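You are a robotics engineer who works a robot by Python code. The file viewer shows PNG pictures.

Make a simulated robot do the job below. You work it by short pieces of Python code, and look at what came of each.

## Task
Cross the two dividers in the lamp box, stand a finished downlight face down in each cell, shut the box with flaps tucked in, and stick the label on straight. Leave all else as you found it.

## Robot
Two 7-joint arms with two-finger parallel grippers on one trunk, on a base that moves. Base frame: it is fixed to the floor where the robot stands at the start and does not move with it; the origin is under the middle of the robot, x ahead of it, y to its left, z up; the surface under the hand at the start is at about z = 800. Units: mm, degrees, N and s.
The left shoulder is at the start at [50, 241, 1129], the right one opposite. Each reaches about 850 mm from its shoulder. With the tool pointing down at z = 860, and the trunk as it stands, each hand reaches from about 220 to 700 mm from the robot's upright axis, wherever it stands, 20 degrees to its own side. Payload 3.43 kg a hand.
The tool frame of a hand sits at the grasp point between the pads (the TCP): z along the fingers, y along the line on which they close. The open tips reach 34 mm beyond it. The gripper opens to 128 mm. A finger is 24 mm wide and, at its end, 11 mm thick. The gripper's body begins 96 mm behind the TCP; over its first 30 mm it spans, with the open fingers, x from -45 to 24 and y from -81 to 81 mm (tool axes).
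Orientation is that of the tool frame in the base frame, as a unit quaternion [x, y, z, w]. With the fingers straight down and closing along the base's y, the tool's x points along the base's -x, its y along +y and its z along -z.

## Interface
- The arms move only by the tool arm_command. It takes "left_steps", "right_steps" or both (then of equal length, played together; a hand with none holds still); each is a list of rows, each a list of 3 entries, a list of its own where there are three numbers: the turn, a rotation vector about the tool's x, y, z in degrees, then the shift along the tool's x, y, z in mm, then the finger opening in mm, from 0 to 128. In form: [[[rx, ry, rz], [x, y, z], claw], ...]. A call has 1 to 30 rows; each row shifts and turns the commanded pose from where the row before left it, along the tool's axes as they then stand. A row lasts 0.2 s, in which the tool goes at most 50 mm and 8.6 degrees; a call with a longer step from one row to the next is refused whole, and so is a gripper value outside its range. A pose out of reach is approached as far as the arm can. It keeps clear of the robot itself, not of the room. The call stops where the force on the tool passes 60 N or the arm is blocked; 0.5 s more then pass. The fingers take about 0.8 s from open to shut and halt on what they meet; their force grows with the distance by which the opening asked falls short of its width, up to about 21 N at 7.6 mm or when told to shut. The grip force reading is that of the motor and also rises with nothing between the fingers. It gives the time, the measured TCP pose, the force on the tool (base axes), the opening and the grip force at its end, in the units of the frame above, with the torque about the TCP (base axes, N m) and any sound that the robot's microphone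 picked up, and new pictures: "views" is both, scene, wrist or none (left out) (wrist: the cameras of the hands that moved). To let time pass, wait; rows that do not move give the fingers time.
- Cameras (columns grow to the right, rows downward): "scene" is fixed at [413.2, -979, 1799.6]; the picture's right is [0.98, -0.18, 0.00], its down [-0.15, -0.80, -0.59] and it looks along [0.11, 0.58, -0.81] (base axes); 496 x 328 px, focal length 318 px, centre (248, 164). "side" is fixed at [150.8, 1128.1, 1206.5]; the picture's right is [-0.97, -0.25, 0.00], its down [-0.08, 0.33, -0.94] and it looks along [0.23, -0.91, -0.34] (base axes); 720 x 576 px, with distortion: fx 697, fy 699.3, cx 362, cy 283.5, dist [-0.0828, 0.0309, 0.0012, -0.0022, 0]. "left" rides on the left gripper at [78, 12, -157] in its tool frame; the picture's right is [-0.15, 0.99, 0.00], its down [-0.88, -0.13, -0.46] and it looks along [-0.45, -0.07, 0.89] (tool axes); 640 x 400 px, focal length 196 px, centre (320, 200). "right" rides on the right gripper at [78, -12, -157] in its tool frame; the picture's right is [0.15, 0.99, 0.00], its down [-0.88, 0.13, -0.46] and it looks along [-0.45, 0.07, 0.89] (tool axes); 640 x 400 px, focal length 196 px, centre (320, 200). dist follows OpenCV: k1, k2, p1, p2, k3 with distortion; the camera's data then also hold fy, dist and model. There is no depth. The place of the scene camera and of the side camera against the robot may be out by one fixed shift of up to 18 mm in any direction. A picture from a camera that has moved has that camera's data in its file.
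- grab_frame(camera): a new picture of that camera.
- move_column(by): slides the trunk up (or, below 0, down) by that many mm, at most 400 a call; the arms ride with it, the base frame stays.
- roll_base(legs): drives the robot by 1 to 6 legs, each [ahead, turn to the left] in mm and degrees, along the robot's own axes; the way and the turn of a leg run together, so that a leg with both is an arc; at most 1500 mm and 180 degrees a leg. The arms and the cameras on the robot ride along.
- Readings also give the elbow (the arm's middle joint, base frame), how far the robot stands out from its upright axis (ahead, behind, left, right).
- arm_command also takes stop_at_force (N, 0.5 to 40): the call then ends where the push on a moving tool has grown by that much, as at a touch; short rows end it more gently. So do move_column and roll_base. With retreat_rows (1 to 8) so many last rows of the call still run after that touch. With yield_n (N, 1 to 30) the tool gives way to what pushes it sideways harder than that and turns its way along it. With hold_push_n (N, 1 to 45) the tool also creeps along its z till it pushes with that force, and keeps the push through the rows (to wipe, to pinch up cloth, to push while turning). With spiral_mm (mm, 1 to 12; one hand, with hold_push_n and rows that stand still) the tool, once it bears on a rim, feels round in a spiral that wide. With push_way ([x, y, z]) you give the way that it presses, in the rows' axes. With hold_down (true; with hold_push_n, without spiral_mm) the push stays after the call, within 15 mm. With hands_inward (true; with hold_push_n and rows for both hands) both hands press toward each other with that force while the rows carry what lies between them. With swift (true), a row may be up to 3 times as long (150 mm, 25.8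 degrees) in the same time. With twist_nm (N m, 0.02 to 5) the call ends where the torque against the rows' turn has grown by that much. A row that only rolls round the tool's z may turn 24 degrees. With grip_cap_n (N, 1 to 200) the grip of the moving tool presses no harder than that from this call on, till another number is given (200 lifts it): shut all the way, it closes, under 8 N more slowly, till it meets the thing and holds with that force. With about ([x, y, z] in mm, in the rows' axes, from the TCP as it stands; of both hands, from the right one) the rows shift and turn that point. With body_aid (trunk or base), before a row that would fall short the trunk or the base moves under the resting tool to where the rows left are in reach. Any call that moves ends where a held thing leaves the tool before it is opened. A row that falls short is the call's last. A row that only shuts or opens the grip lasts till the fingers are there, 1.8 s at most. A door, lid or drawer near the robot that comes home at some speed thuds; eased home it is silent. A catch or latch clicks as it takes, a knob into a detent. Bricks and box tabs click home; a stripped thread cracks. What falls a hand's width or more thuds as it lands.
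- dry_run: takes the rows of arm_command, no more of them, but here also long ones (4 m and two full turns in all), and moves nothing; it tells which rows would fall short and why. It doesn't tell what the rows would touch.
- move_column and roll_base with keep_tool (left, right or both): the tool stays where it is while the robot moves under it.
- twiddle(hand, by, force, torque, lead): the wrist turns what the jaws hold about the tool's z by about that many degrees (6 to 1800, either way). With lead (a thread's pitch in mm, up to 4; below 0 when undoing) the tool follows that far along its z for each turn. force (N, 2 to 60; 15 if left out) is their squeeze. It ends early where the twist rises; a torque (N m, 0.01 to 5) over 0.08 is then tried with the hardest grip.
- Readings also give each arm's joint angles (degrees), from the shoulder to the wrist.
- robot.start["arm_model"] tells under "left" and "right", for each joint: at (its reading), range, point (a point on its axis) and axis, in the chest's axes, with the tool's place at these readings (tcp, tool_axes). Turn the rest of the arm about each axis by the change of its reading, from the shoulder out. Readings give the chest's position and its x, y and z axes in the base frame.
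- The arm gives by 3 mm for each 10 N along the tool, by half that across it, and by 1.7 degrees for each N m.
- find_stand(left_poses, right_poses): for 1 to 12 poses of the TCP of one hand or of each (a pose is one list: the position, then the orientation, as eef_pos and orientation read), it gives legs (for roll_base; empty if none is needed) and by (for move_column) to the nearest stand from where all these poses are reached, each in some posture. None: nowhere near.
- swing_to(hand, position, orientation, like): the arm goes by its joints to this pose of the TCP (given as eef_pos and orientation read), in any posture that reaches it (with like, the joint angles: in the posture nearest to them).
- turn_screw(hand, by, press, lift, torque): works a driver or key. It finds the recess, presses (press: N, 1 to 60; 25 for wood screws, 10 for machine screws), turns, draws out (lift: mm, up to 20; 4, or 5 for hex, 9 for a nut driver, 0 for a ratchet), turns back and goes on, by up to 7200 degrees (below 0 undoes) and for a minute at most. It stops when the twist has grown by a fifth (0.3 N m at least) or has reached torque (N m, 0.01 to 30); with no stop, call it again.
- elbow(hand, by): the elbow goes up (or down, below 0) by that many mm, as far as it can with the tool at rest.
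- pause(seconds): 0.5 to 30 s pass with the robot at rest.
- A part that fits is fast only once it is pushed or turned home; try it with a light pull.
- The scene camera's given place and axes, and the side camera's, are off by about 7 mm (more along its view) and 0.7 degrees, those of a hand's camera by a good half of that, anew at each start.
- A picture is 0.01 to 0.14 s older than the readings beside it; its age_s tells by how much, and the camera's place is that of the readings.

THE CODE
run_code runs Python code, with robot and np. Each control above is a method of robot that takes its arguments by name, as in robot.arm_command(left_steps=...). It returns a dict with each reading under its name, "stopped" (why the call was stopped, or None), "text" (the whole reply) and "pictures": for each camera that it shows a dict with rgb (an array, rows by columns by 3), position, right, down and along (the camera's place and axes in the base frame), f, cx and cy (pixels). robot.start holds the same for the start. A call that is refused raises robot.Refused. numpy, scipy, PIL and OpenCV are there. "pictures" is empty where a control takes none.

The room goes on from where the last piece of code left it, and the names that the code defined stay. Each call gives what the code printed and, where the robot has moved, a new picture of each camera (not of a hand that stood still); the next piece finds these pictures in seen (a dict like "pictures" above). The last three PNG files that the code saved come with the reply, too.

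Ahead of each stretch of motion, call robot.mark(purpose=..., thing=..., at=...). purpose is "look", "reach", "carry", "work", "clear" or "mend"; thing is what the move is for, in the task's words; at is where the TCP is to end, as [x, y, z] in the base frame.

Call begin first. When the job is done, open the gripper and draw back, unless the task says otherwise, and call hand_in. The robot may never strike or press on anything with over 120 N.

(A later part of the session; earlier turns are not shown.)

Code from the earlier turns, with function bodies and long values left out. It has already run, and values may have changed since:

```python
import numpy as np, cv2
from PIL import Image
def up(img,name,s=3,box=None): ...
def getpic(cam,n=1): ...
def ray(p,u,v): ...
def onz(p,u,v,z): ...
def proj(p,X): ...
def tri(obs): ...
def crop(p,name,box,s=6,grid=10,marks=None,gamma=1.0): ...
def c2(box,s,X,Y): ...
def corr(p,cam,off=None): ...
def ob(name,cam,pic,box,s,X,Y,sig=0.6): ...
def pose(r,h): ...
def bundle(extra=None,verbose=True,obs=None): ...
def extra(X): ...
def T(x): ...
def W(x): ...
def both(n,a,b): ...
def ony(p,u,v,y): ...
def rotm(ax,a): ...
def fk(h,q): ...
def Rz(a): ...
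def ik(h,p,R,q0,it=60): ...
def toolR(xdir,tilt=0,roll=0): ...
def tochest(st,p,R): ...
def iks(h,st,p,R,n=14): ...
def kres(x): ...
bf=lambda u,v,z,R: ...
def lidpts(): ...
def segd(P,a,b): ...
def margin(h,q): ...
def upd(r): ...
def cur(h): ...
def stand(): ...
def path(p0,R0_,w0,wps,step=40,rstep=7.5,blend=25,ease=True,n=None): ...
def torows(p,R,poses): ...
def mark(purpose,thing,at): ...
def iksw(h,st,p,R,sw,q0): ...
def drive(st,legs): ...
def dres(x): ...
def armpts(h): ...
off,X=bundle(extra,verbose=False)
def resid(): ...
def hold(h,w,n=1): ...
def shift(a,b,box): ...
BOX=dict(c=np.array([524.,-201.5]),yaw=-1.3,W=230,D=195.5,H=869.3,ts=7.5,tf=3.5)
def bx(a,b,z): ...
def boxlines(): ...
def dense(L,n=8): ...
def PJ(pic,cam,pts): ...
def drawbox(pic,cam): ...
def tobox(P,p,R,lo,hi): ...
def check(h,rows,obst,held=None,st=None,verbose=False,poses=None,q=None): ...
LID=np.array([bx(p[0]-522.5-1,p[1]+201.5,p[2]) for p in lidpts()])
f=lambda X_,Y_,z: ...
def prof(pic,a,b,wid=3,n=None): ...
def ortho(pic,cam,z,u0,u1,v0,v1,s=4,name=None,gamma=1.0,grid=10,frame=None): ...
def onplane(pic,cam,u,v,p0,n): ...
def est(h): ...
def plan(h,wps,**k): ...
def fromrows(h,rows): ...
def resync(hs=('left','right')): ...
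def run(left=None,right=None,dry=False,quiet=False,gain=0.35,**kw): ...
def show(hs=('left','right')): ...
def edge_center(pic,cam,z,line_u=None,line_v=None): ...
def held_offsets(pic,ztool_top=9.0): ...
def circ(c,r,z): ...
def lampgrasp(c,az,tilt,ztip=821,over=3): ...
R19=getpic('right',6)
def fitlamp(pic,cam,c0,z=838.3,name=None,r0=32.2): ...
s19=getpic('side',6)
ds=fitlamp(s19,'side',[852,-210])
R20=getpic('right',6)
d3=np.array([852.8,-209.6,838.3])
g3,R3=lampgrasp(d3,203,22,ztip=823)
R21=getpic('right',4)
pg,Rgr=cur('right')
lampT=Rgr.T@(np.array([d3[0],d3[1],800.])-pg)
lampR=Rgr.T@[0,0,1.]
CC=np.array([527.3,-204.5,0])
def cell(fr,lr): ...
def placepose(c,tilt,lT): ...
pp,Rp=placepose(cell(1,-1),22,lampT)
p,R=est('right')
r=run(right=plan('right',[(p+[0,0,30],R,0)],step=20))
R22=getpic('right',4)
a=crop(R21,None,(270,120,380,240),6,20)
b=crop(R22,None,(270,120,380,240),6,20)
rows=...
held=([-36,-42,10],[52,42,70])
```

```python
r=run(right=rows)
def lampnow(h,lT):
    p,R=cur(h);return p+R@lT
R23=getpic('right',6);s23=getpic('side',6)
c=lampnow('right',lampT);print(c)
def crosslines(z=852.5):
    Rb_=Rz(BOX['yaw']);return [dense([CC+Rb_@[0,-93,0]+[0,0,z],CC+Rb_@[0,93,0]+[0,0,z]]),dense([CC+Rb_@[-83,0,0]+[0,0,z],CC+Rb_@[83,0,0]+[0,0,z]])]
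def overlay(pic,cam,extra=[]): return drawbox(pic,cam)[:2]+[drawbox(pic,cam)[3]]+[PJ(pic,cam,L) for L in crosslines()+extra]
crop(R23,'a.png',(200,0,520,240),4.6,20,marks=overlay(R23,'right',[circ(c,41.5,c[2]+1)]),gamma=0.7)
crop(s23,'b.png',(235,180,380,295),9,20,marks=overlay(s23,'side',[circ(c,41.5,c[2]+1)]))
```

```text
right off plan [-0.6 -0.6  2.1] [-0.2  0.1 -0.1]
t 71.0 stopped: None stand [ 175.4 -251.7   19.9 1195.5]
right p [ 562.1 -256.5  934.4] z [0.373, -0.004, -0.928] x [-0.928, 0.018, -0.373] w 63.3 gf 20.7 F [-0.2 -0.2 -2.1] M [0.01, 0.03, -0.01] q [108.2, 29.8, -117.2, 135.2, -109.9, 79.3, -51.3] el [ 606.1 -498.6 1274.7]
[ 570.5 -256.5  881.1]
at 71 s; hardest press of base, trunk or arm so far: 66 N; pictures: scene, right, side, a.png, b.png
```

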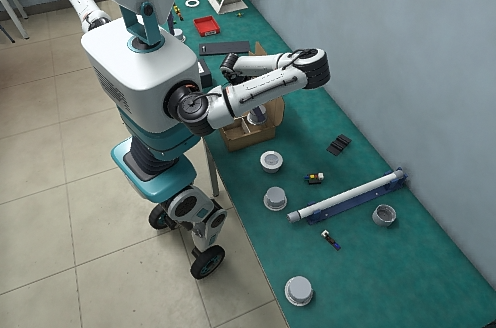

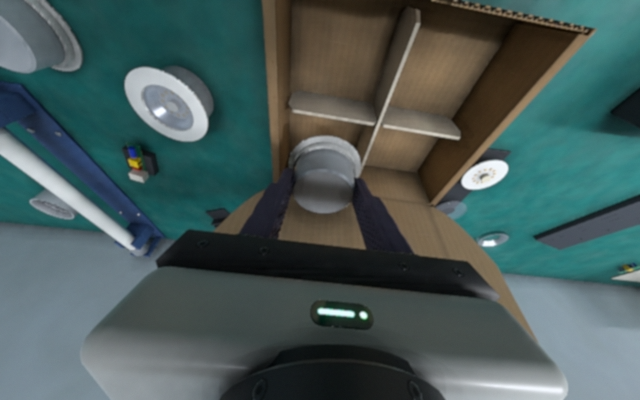

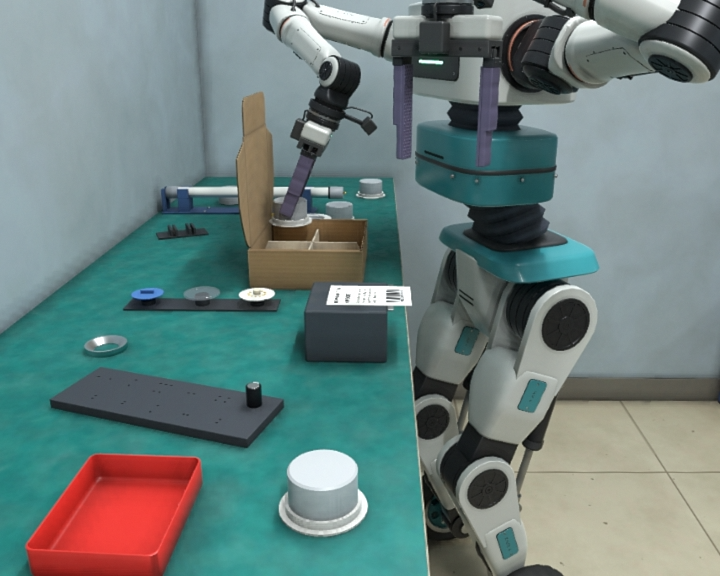

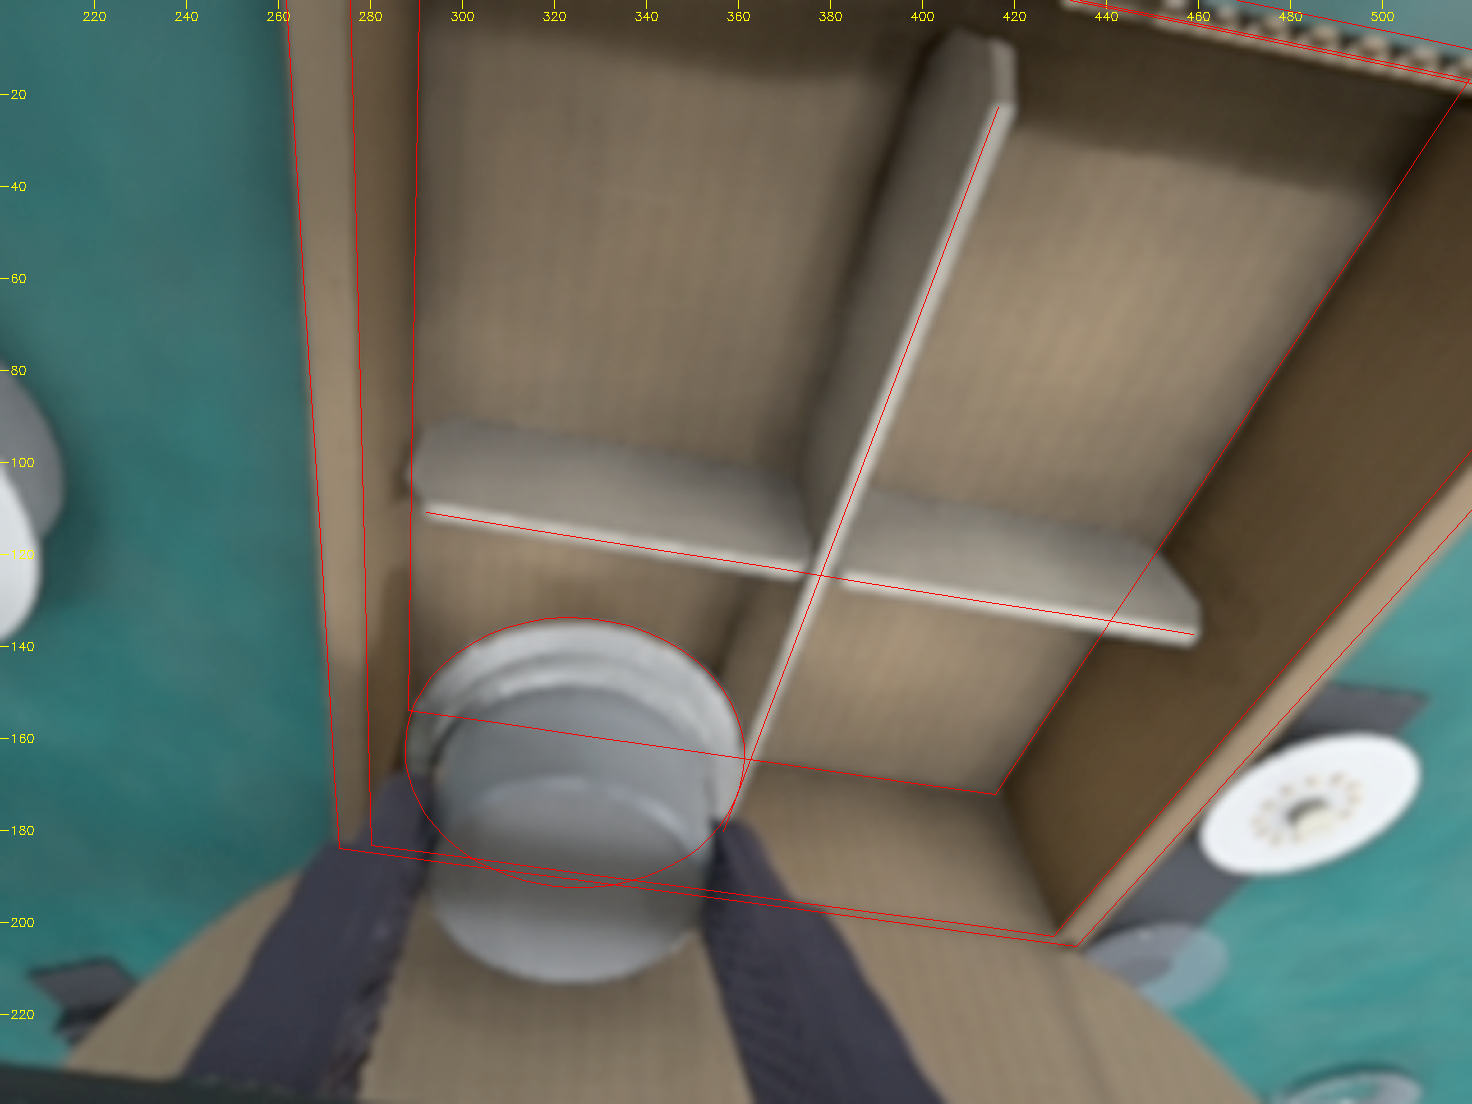

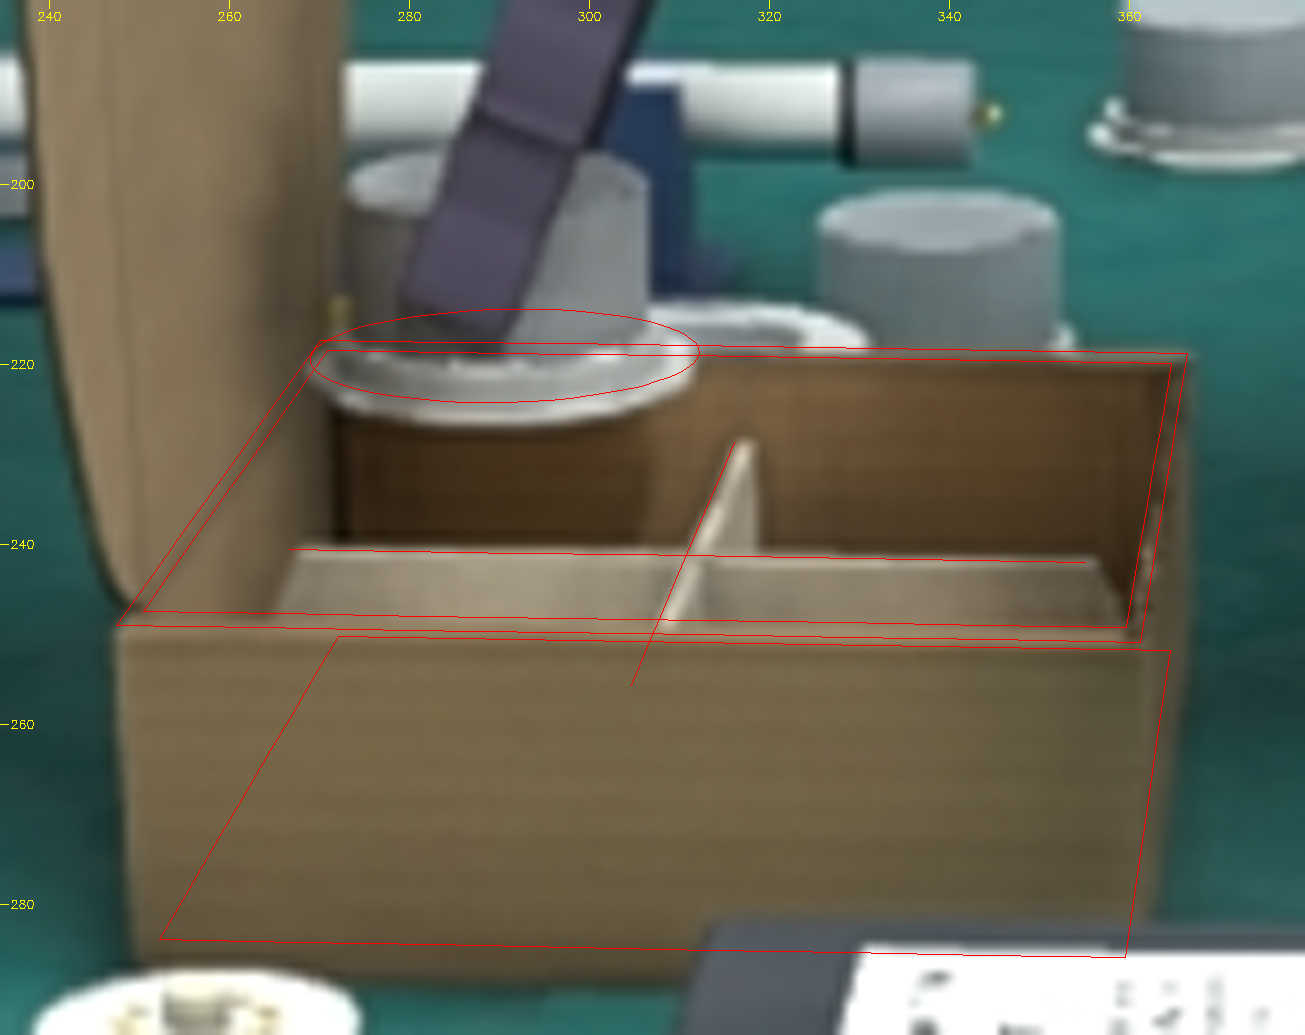

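```python
p,R=est('right');t=p+[0.3,1.0,0]
r=run(right=plan('right',[(t+[0,0,-5],R,0),([t[0],t[1],pp[2]-5],R,0)],step=5,blend=2,ease=False),stop_at_force=4)
c=lampnow('right',lampT);print(c)
R24=getpic('right',6)
crop(R24,'a.png',(200,0,520,240),4.6,20,marks=overlay(R24,'right',[circ(c,41.5,c[2]+1)]),gamma=0.6)
```

```text
right off plan [0.5 1.2 5.6] [-0.1 -0.1 -0.1]
t 75.0 stopped: stopped in row 17 (right hand): the force on the tool changed by as much as was asked; the commanded pose now lies on the row's line, as far along as the tool got stand [ 174.6 -249.8   19.9 1195.7]
right p [ 563.3 -253.9  856.9] z [0.375, -0.004, -0.927] x [-0.927, 0.018, -0.375] w 63.3 gf 21.2 F [0.1 0.4 0.6] M [-0.05, 0.03, 0.03] q [97.1, 26.2, -124.3, 130.0, -124.1, 76.6, -46.6] el [ 612.  -474.7 1219.8]
[ 571.8 -253.9  803.6]
at 75 s; hardest press of base, trunk or arm so far: 66 N; pictures: scene, right, side, a.png
```

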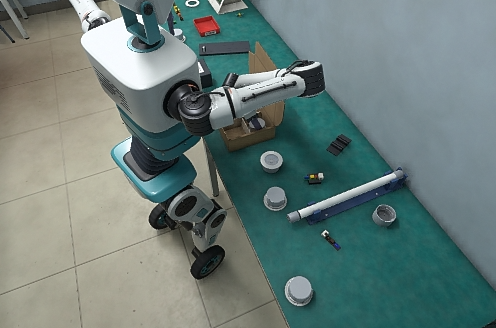

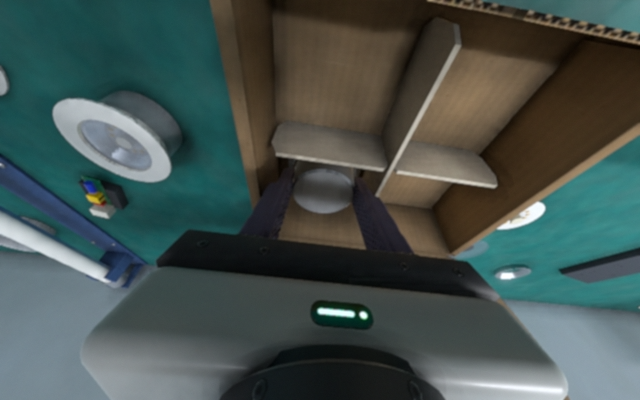

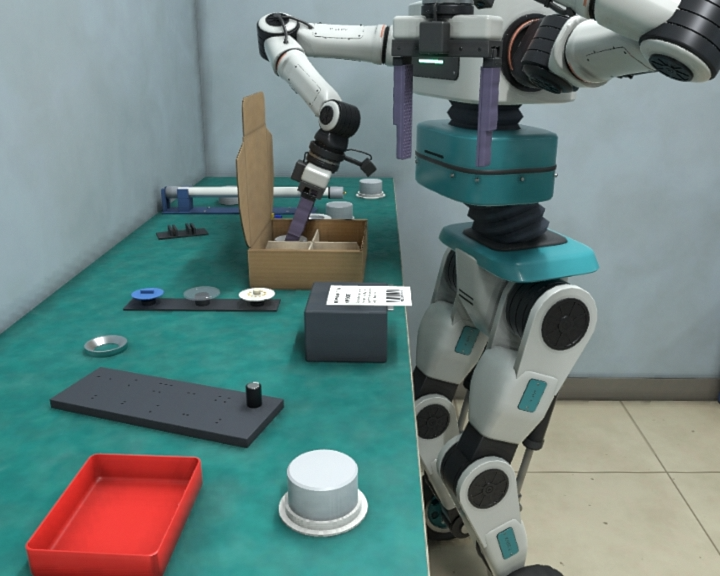

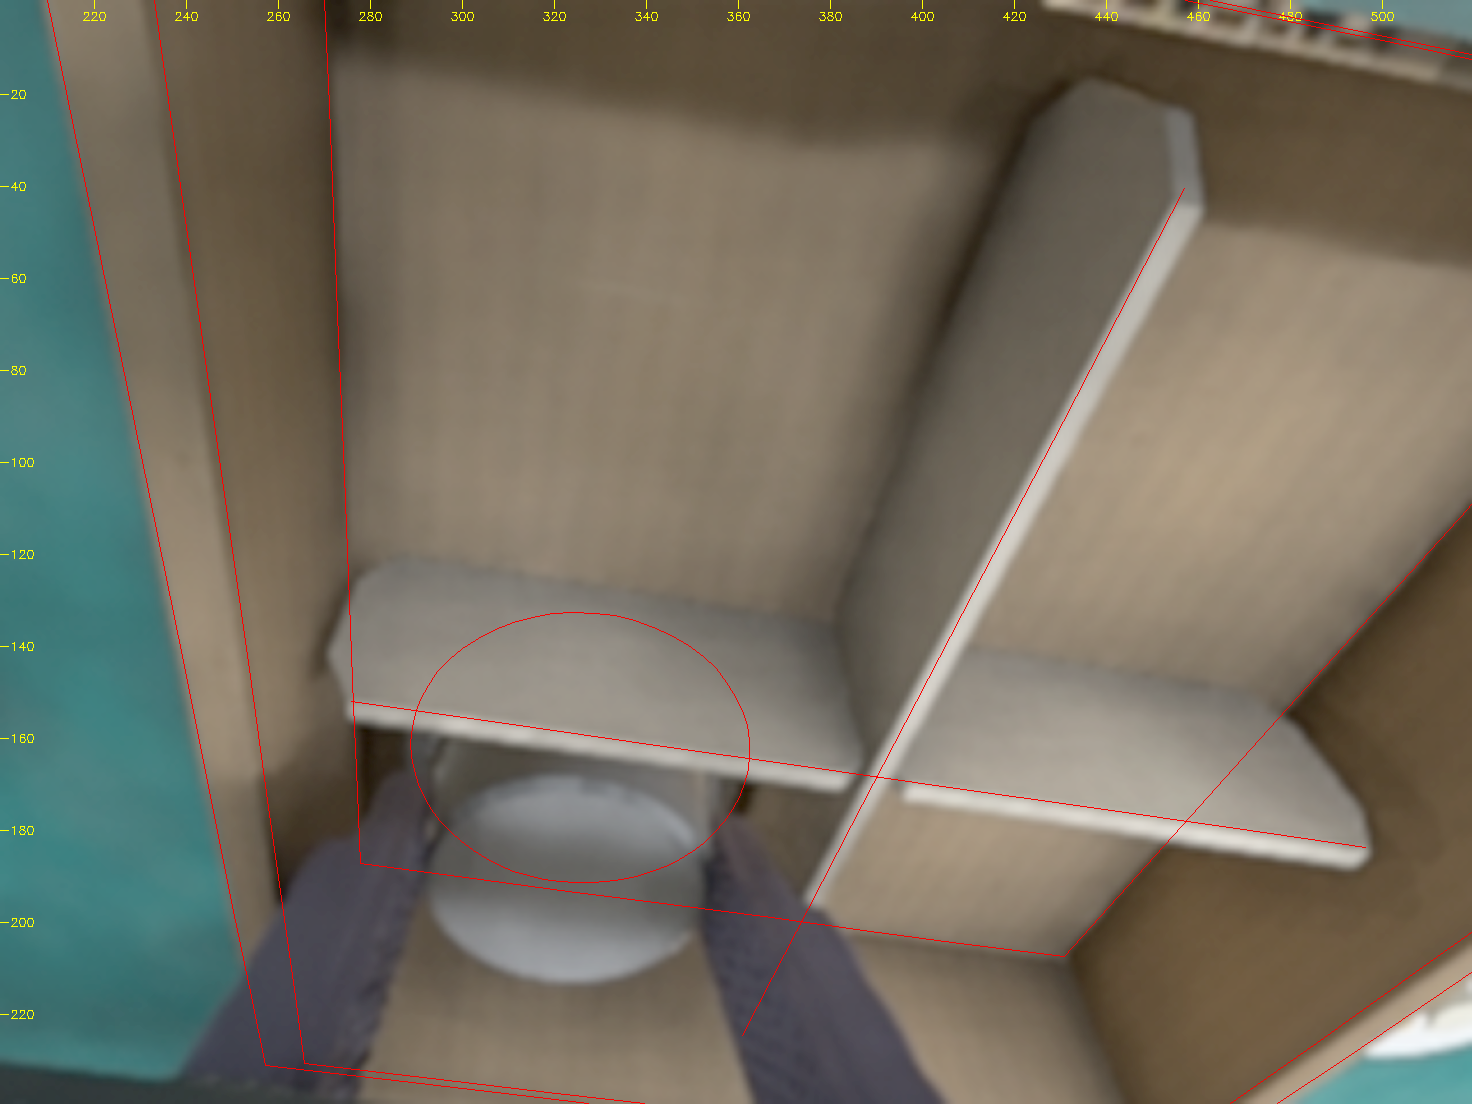

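```python
p,R=est('right')
mark('clear','downlight',p+[-8,0,75])
r=run(right=hold('right',69,1)+plan('right',[(p+[0,0,1],R,69),(p+[0,0,25],R,69),(p+[-10,0,75],R,69)],step=28,blend=8)[:0]+[[a,b,69] for a,b,_ in plan('right',[(p+[0,0,30],R,69),(p+[-10,0,75],R,69)],step=28,blend=8)])
R25=getpic('right',6)
l1=fitlamp(R25,'right',c,z=841.3)
crop(R25,'a.png',(200,0,520,240),4.6,20,marks=overlay(R25,'right',[circ(l1,32.2,841.3)]),gamma=0.6)
d4=T(X['d4t'])
g4,R4g=lampgrasp(d4,239,20,ztip=823)
lrows=plan('left',[(g4+[-20,-35,100],R4g,90),(g4+[0,0,36],R4g,90)],step=42)
rrows=plan('right',[([540,-330,945],toolR(176,6),80),([550,-440,955],toolR(180,0),90)],step=30)
check('left',lrows,LID);check('right',rrows,LID);d=run(left=lrows,right=rrows,dry=True)
```

```text
right off plan [-1.4 -0.3  0.5] [ 0. -0.  0.]
t 77.1 stopped: None stand [ 174.7 -249.9   19.9 1195.7]
right p [ 551.9 -254.1  932.4] z [0.375, -0.004, -0.927] x [-0.927, 0.018, -0.375] w 69.0 gf 0.1 F [ 0.8 -0.3  0.7] M [0.01, 0.0, -0.01] q [106.5, 28.9, -115.9, 136.2, -110.6, 81.1, -49.4] el [ 603.8 -492.2 1265.6]
lamp [ 574.1 -254.9] r 31.8 med res 0.38
{'upper': (450, 11), 'elbow': (548, 11), 'fore': (412, 0), 'wrist': (381, 0), 'body': (325, 0), 'back': (378, 0), 'cam': (383, 0), 'fing': (306, 0), 'ikerr': (0, 11), 'jm': (6, 0)}
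{'upper': (211, 0), 'elbow': (199, 0), 'fore': (77, 2), 'wrist': (52, 2), 'body': (46, 7), 'back': (32, 4), 'cam': (91, 3), 'fing': (46, 0), 'ikerr': (0, 7), 'jm': (3, 4)}
dry 12 every row is in reach
at 77 s; hardest press of base, trunk or arm so far: 66 N; pictures: scene, right, side, a.png
```

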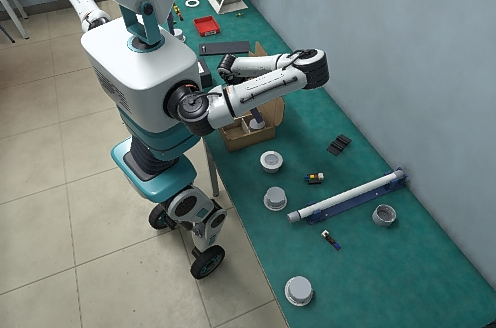

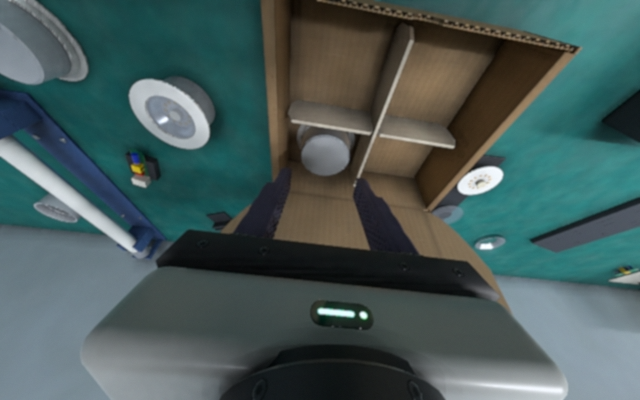

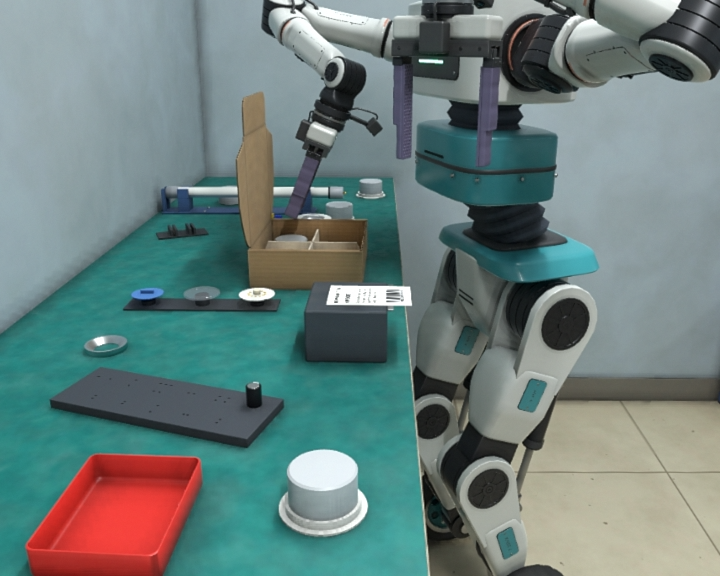

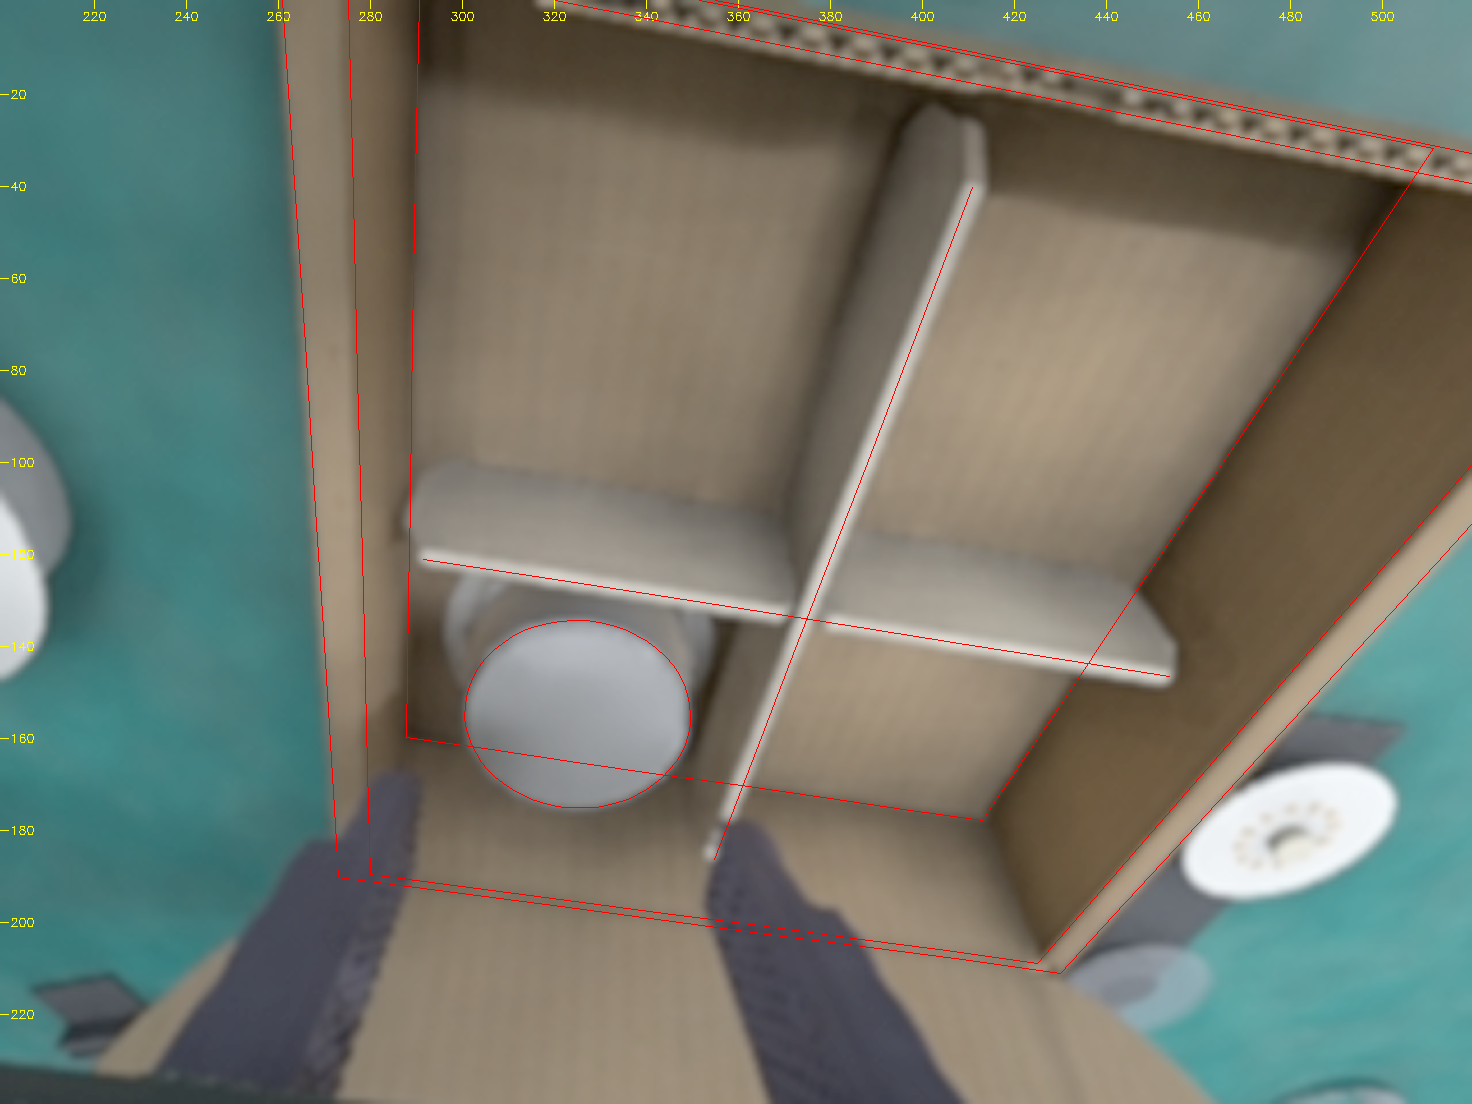

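```python
mark('reach','downlight',g4)
r=run(left=lrows,right=rrows)
L26=getpic('left',6);s26=getpic('side',6)
d4b=fitlamp(L26,'left',d4,name='a.png');d4s=fitlamp(s26,'side',d4,name='b.png');print(d4)
```

```text
left off plan [-0.9 -1.4  0.5] [ 0.1 -0.1 -0.3]
right off plan [-0.2  0.2  0.9] [0.1 0.  0.2]
t 79.8 stopped: None stand [ 175.2 -251.1   19.9 1199.3]
left p [445.6 499.9 891.5] z [0.179, 0.293, -0.939] x [-0.48, -0.808, -0.343] w 91.2 gf 0.1 F [ 0.2  0.5 -0.9] M [0.05, -0.01, -0.01] q [86.6, 72.8, -102.0, 71.1, -99.6, 59.4, -137.6] el [ 141.8  305.9 1188.4]
right p [ 549.8 -439.8  955.9] z [-0.0, -0.002, -1.0] x [-1.0, 0.003, 0.0] w 90.2 gf 0.2 F [0.1 0.2 0.8] M [0.01, -0.04, -0.03] q [116.7, 82.0, -119.9, 139.9, -90.3, 85.2, -102.6] el [ 466.2 -726.7 1216.4]
lamp [451.9 512.8] r 32.1 med res 0.33
lamp [451.1 507.8] r 32.5 med res 0.28
[450.9 508.8 839. ]
at 80 s; hardest press of base, trunk or arm so far: 66 N; pictures: scene, right, left, side, a.png, b.png
```

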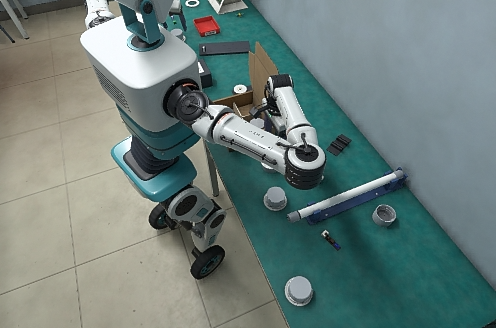

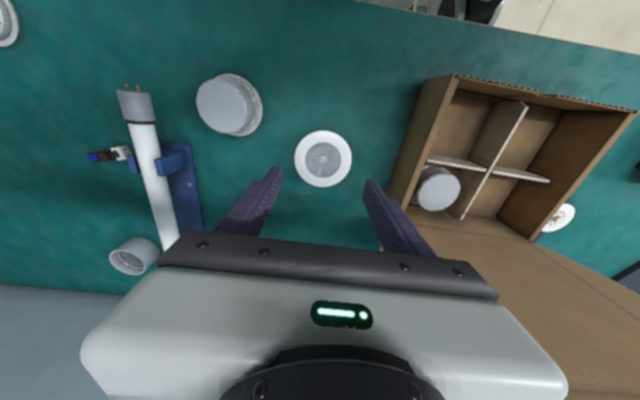

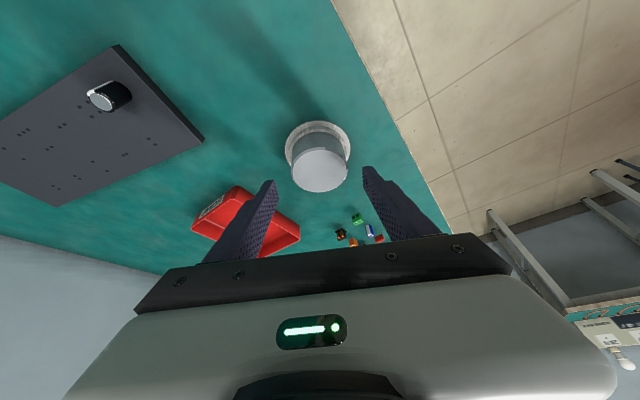

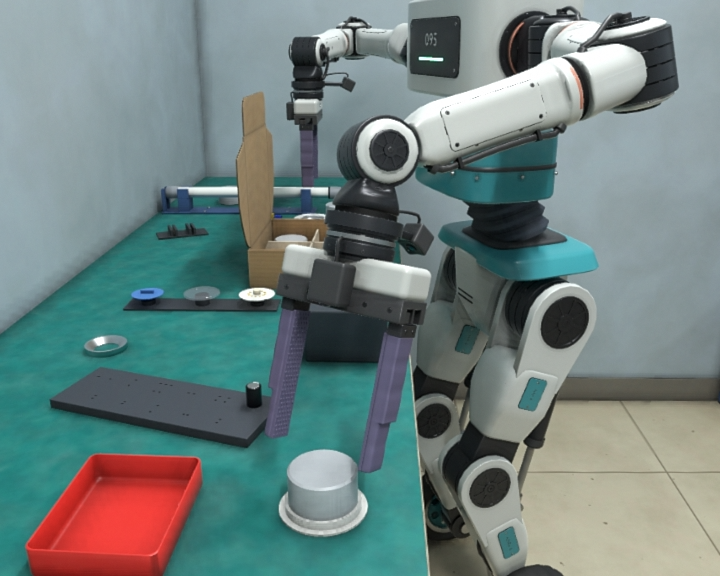

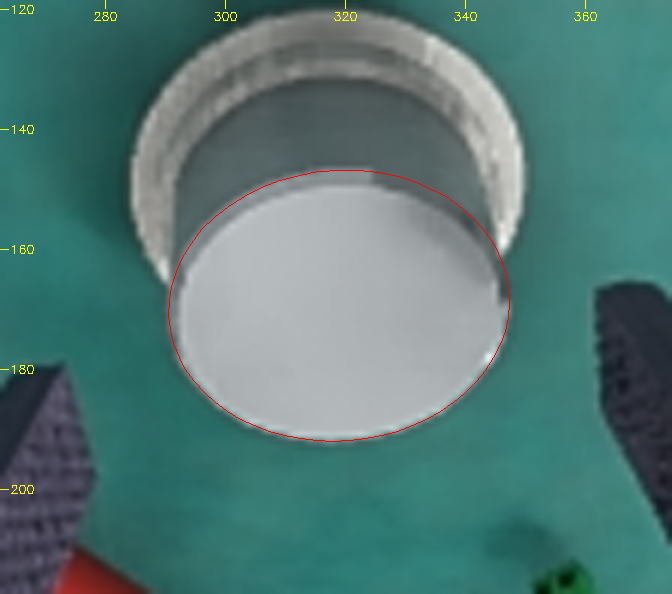

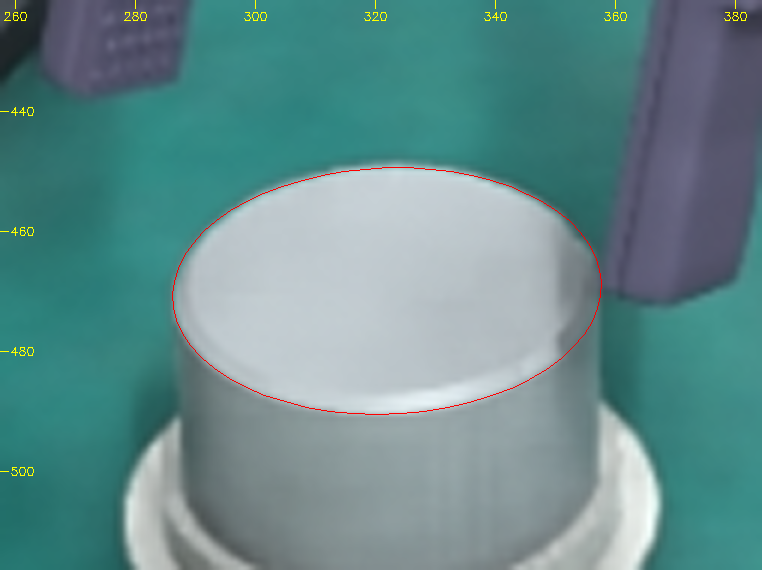

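```python
d4=np.array([451.2,511.0,838.3])
g4,R4g=lampgrasp(d4,239,20,ztip=823)
mark('reach','downlight',g4)
r=run(left=plan('left',[(g4,R4g,80)],step=16)+hold('left',0,1))
L27=getpic('left',4);pg,Rgr=cur('left')
lampT=Rgr.T@(np.array([d4[0],d4[1],800.])-pg);print(lampT);lampT[1]=0
assert 58<r['left_width']<67
pp,Rp=placepose(cell(1,1),20,lampT);print(pp)
p,R=est('left')
rows=plan('left',[(p+[0,0,35],R,0),([462,400,955],toolR(228,20),0),([520,100,975],toolR(195,20),0),([545,-90,952],Rp,0),(pp+[-2,0,76],Rp,0)],step=42,blend=22)
check('left',rows,LID,held=([-30,-42,10],[52,42,70]),verbose=True);d=run(left=rows,dry=True)
```

```text
left off plan [ 0.4  1.8 -0.5] [ 0.1 -0.2  0.3]
t 82.0 stopped: None stand [ 175.2 -251.    19.9 1199.3]
left p [447.1 505.4 854.4] z [0.179, 0.295, -0.939] x [-0.488, -0.802, -0.345] w 63.1 gf 21.4 F [ 0.2  0.4 -0.6] M [-0.02, -0.01, 0.05] q [81.7, 70.0, -102.7, 66.8, -98.4, 54.1, -138.6] el [ 155.7  303.4 1173.4]
[12.3 -0.6 53.4]
[ 568.7 -154.9  857.4]
0 [447. 503. 875.] [  84.   72. -102.   69.  -99.   57. -138.] [ 149.  303. 1184.]
1 [450. 481. 904.] [  88.   75. -101.   77. -101.   62. -137.] [ 134.  303. 1192.]
2 [455. 446. 926.] [  91.   77. -100.   86. -103.   66. -135.] [ 120.  303. 1197.]
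3 [460. 411. 947.] [  93.   79.  -99.   94. -104.   70. -133.] [ 112.  302. 1201.]
4 [467. 372. 957.] [  94.   79.  -99.  100. -105.   72. -131.] [ 111.  302. 1202.]
5 [475. 331. 960.] [  95.   78.  -99.  107. -106.   73. -128.] [ 115.  302. 1203.]
6 [483. 290. 962.] [  95.   77.  -98.  112. -106.   74. -126.] [ 124.  303. 1204.]
7 [491. 250. 965.] [  95.   74.  -98.  117. -107.   75. -123.] [ 138.  303. 1206.]
8 [499. 209. 968.] [  95.   71.  -98.  120. -107.   76. -121.] [ 157.  303. 1208.]
9 [507. 168. 970.] [  96.   66.  -98.  123. -107.   77. -118.] [ 180.  301. 1210.]
10 [515. 127. 973.] [  96.   61.  -97.  125. -107.   77. -116.] [ 208.  295. 1213.]
11 [522.  86. 973.] [  95.   55.  -97.  126. -107.   78. -113.] [ 239.  287. 1215.]
12 [527.  45. 968.] [  95.   49.  -97.  127. -109.   78. -109.] [ 272.  274. 1215.]
13 [533.   4. 963.] [  94.   42.  -97.  126. -110.   79. -106.] [ 305.  255. 1214.]
14 [538. -37. 958.] [  93.   34.  -97.  124. -110.   79. -104.] [ 337.  233. 1211.]
15 [544. -78. 953.] [  92.   27.  -97.  122. -111.   79. -102.] [ 366.  205. 1208.]
16 [ 554. -117.  944.] [  91.   19.  -97.  117. -112.   79. -100.] [ 393.  173. 1202.]
17 [ 563. -143.  937.] [  90.   14.  -98.  113. -113.   79.  -98.] [ 409.  148. 1197.]
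18 [ 567. -155.  933.] [  90.   11.  -98.  111. -113.   79.  -98.] [ 415.  137. 1194.]
{'upper': (271, 18), 'elbow': (253, 18), 'fore': (93, 18), 'wrist': (62, 18), 'body': (66, 18), 'back': (44, 18), 'cam': (103, 18), 'fing': (33, 18), 'ikerr': (0, 18), 'jm': (17, 12), 'held': (4, 18)}
dry 19 every row is in reach
at 82 s; hardest press of base, trunk or arm so far: 66 N; pictures: scene, left, side
```

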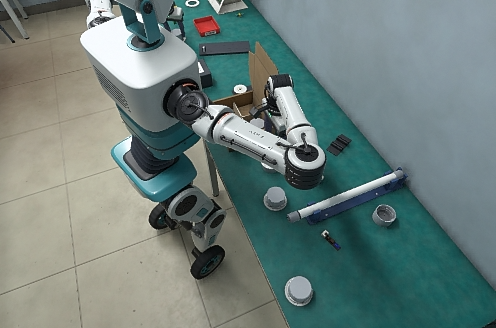

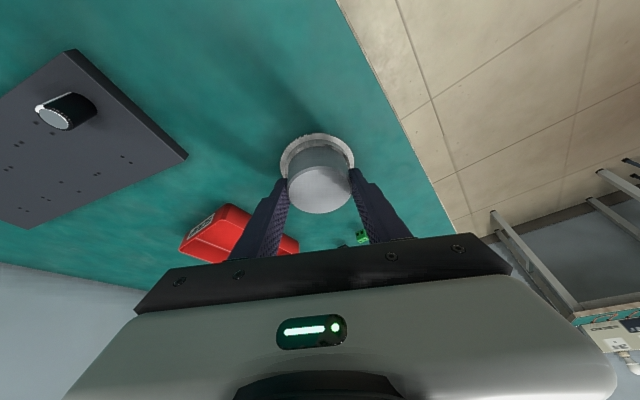

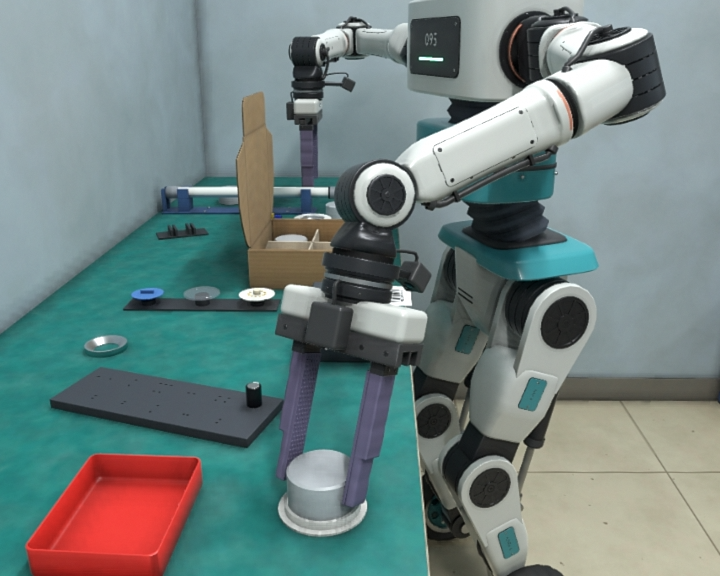

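```python
mark('carry','downlight',pp)
r=run(left=rows)
L28=getpic('left',6);s28=getpic('side',6)
c=lampnow('left',lampT);print(c,cell(1,1))
crop(L28,'a.png',(120,0,440,240),4.6,20,marks=overlay(L28,'left',[circ(c,41.5,c[2]+1)]),gamma=0.7)
crop(s28,'b.png',(235,180,380,295),8,20,marks=overlay(s28,'side',[circ(c,41.5,c[2]+1)]))
```

```text
left off plan [1.  0.1 2.4] [ 0.2  0.1 -0.1]
t 86.3 stopped: None stand [ 174.3 -251.2   19.9 1196.9]
left p [ 567.7 -154.8  935.8] z [0.34, -0.01, -0.94] x [-0.94, 0.018, -0.34] w 63.1 gf 21.0 F [ 0.1 -0.8 -1.4] M [-0.02, 0.03, -0.03] q [90.4, 11.0, -97.7, 110.6, -112.1, 79.1, -98.5] el [ 415.5  137.5 1197.2]
[ 574.2 -155.2  881.4] [ 575.4 -155.   803. ]
at 86 s; hardest press of base, trunk or arm so far: 66 N; pictures: scene, left, side, a.png, b.png
```

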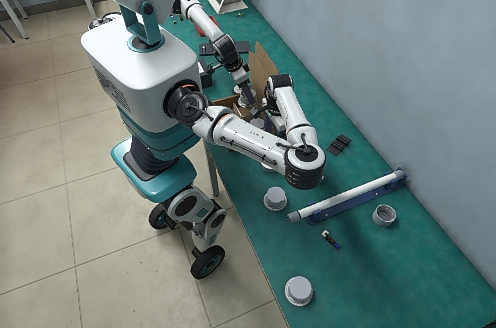

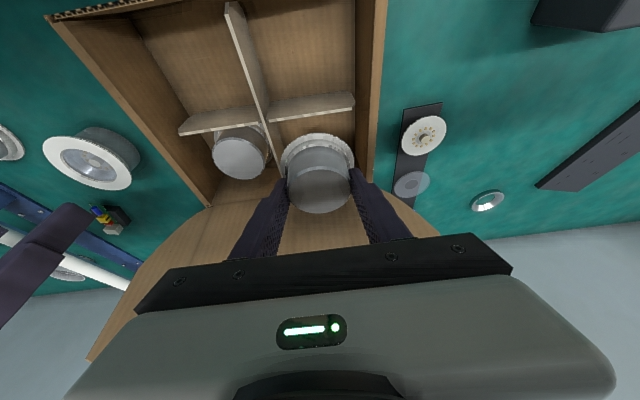

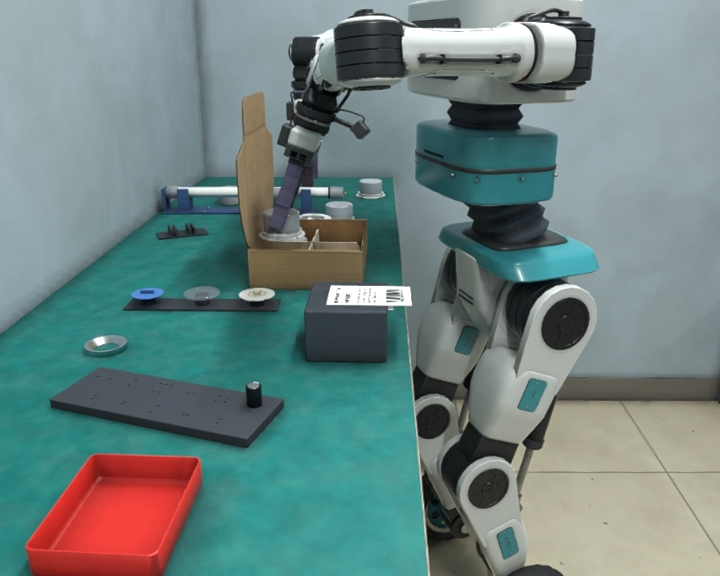

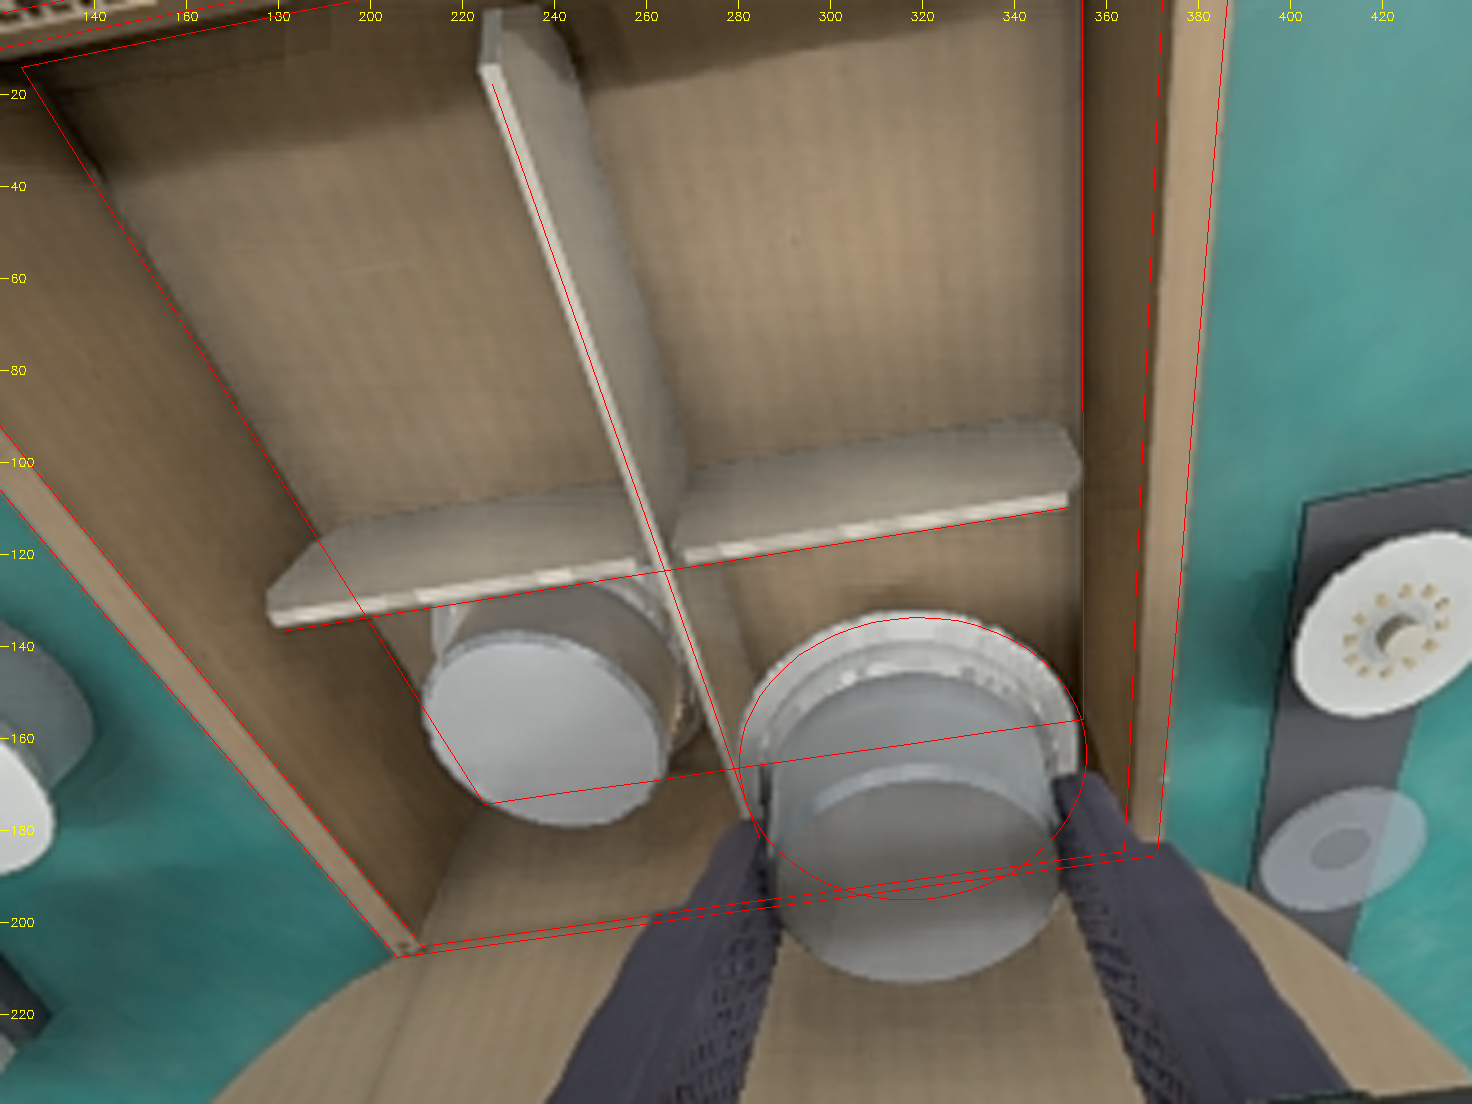

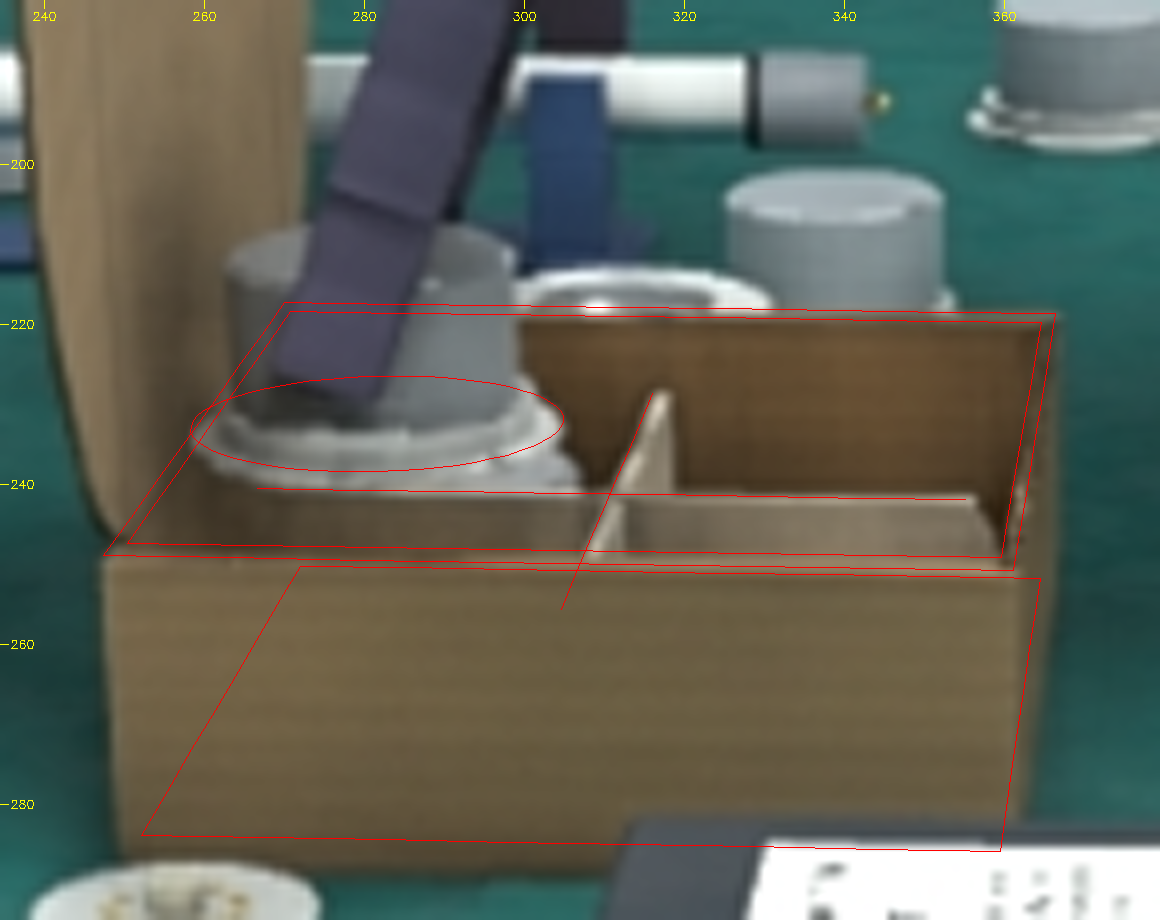

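```python
def setdown(h,pp,lT,dxy=(0,0),up=(-10,0,75),op=69):
    p,R=est(h);t=p+[dxy[0],dxy[1],0]
    r=run(**{h:plan(h,[(t+[0,0,-5],R,0),([t[0],t[1],pp[2]-5],R,0)],step=5,blend=2,ease=False)},stop_at_force=4)
    c=lampnow(h,lT);print('lamp bottom',c)
    assert r['stopped'] and abs(c[2]-803)<3.5
    p,R=est(h)
    mark('clear','downlight',p+up)
    r=run(**{h:hold(h,op,1)+[[a,b,op] for a,b,_ in plan(h,[(p+[0,0,30],R,op),(p+up,R,op)],step=28,blend=8)]})
    return c
c=setdown('left',pp,lampT,(0.7,0))
L29=getpic('left',6)
l2=fitlamp(L29,'left',c,z=841.3)
crop(L29,'a.png',(120,0,440,240),4.6,20,marks=overlay(L29,'left',[circ(l2,32.2,841.3)]),gamma=0.7)
```

```text
left off plan [3.7 0.4 6.1] [-0.1 -0.2  0. ]
t 90.4 stopped: stopped in row 17 (left hand): the force on the tool changed by as much as was asked; the commanded pose now lies on the row's line, as far along as the tool got stand [ 174.2 -251.1   19.9 1196.9]
left p [ 571.4 -154.5  858.5] z [0.345, -0.007, -0.939] x [-0.939, 0.02, -0.345] w 63.1 gf 20.7 F [-0.6 -0.5 -0.2] M [0.06, -0.02, -0.04] q [83.0, 9.5, -105.1, 106.5, -122.1, 73.2, -96.7] el [ 415.4  126.3 1152.5]
lamp bottom [ 578.3 -154.6  804.1]
left off plan [-3.6 -0.1  0.4] [-0. -0. -0.]
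t 92.5 stopped: None stand [ 174.3 -251.2   19.9 1196.9]
left p [ 557.9 -154.5  933.9] z [0.345, -0.007, -0.939] x [-0.939, 0.02, -0.345] w 69.0 gf 0.1 F [ 0.2 -0.6  0.4] M [-0.01, 0.0, 0.04] q [90.5, 11.3, -98.1, 112.6, -112.8, 79.5, -96.6] el [ 415.6  138.4 1195.4]
lamp [ 576.4 -154.6] r 31.6 med res 0.41
at 92 s; hardest press of base, trunk or arm so far: 66 N; pictures: scene, left, side, a.png
```

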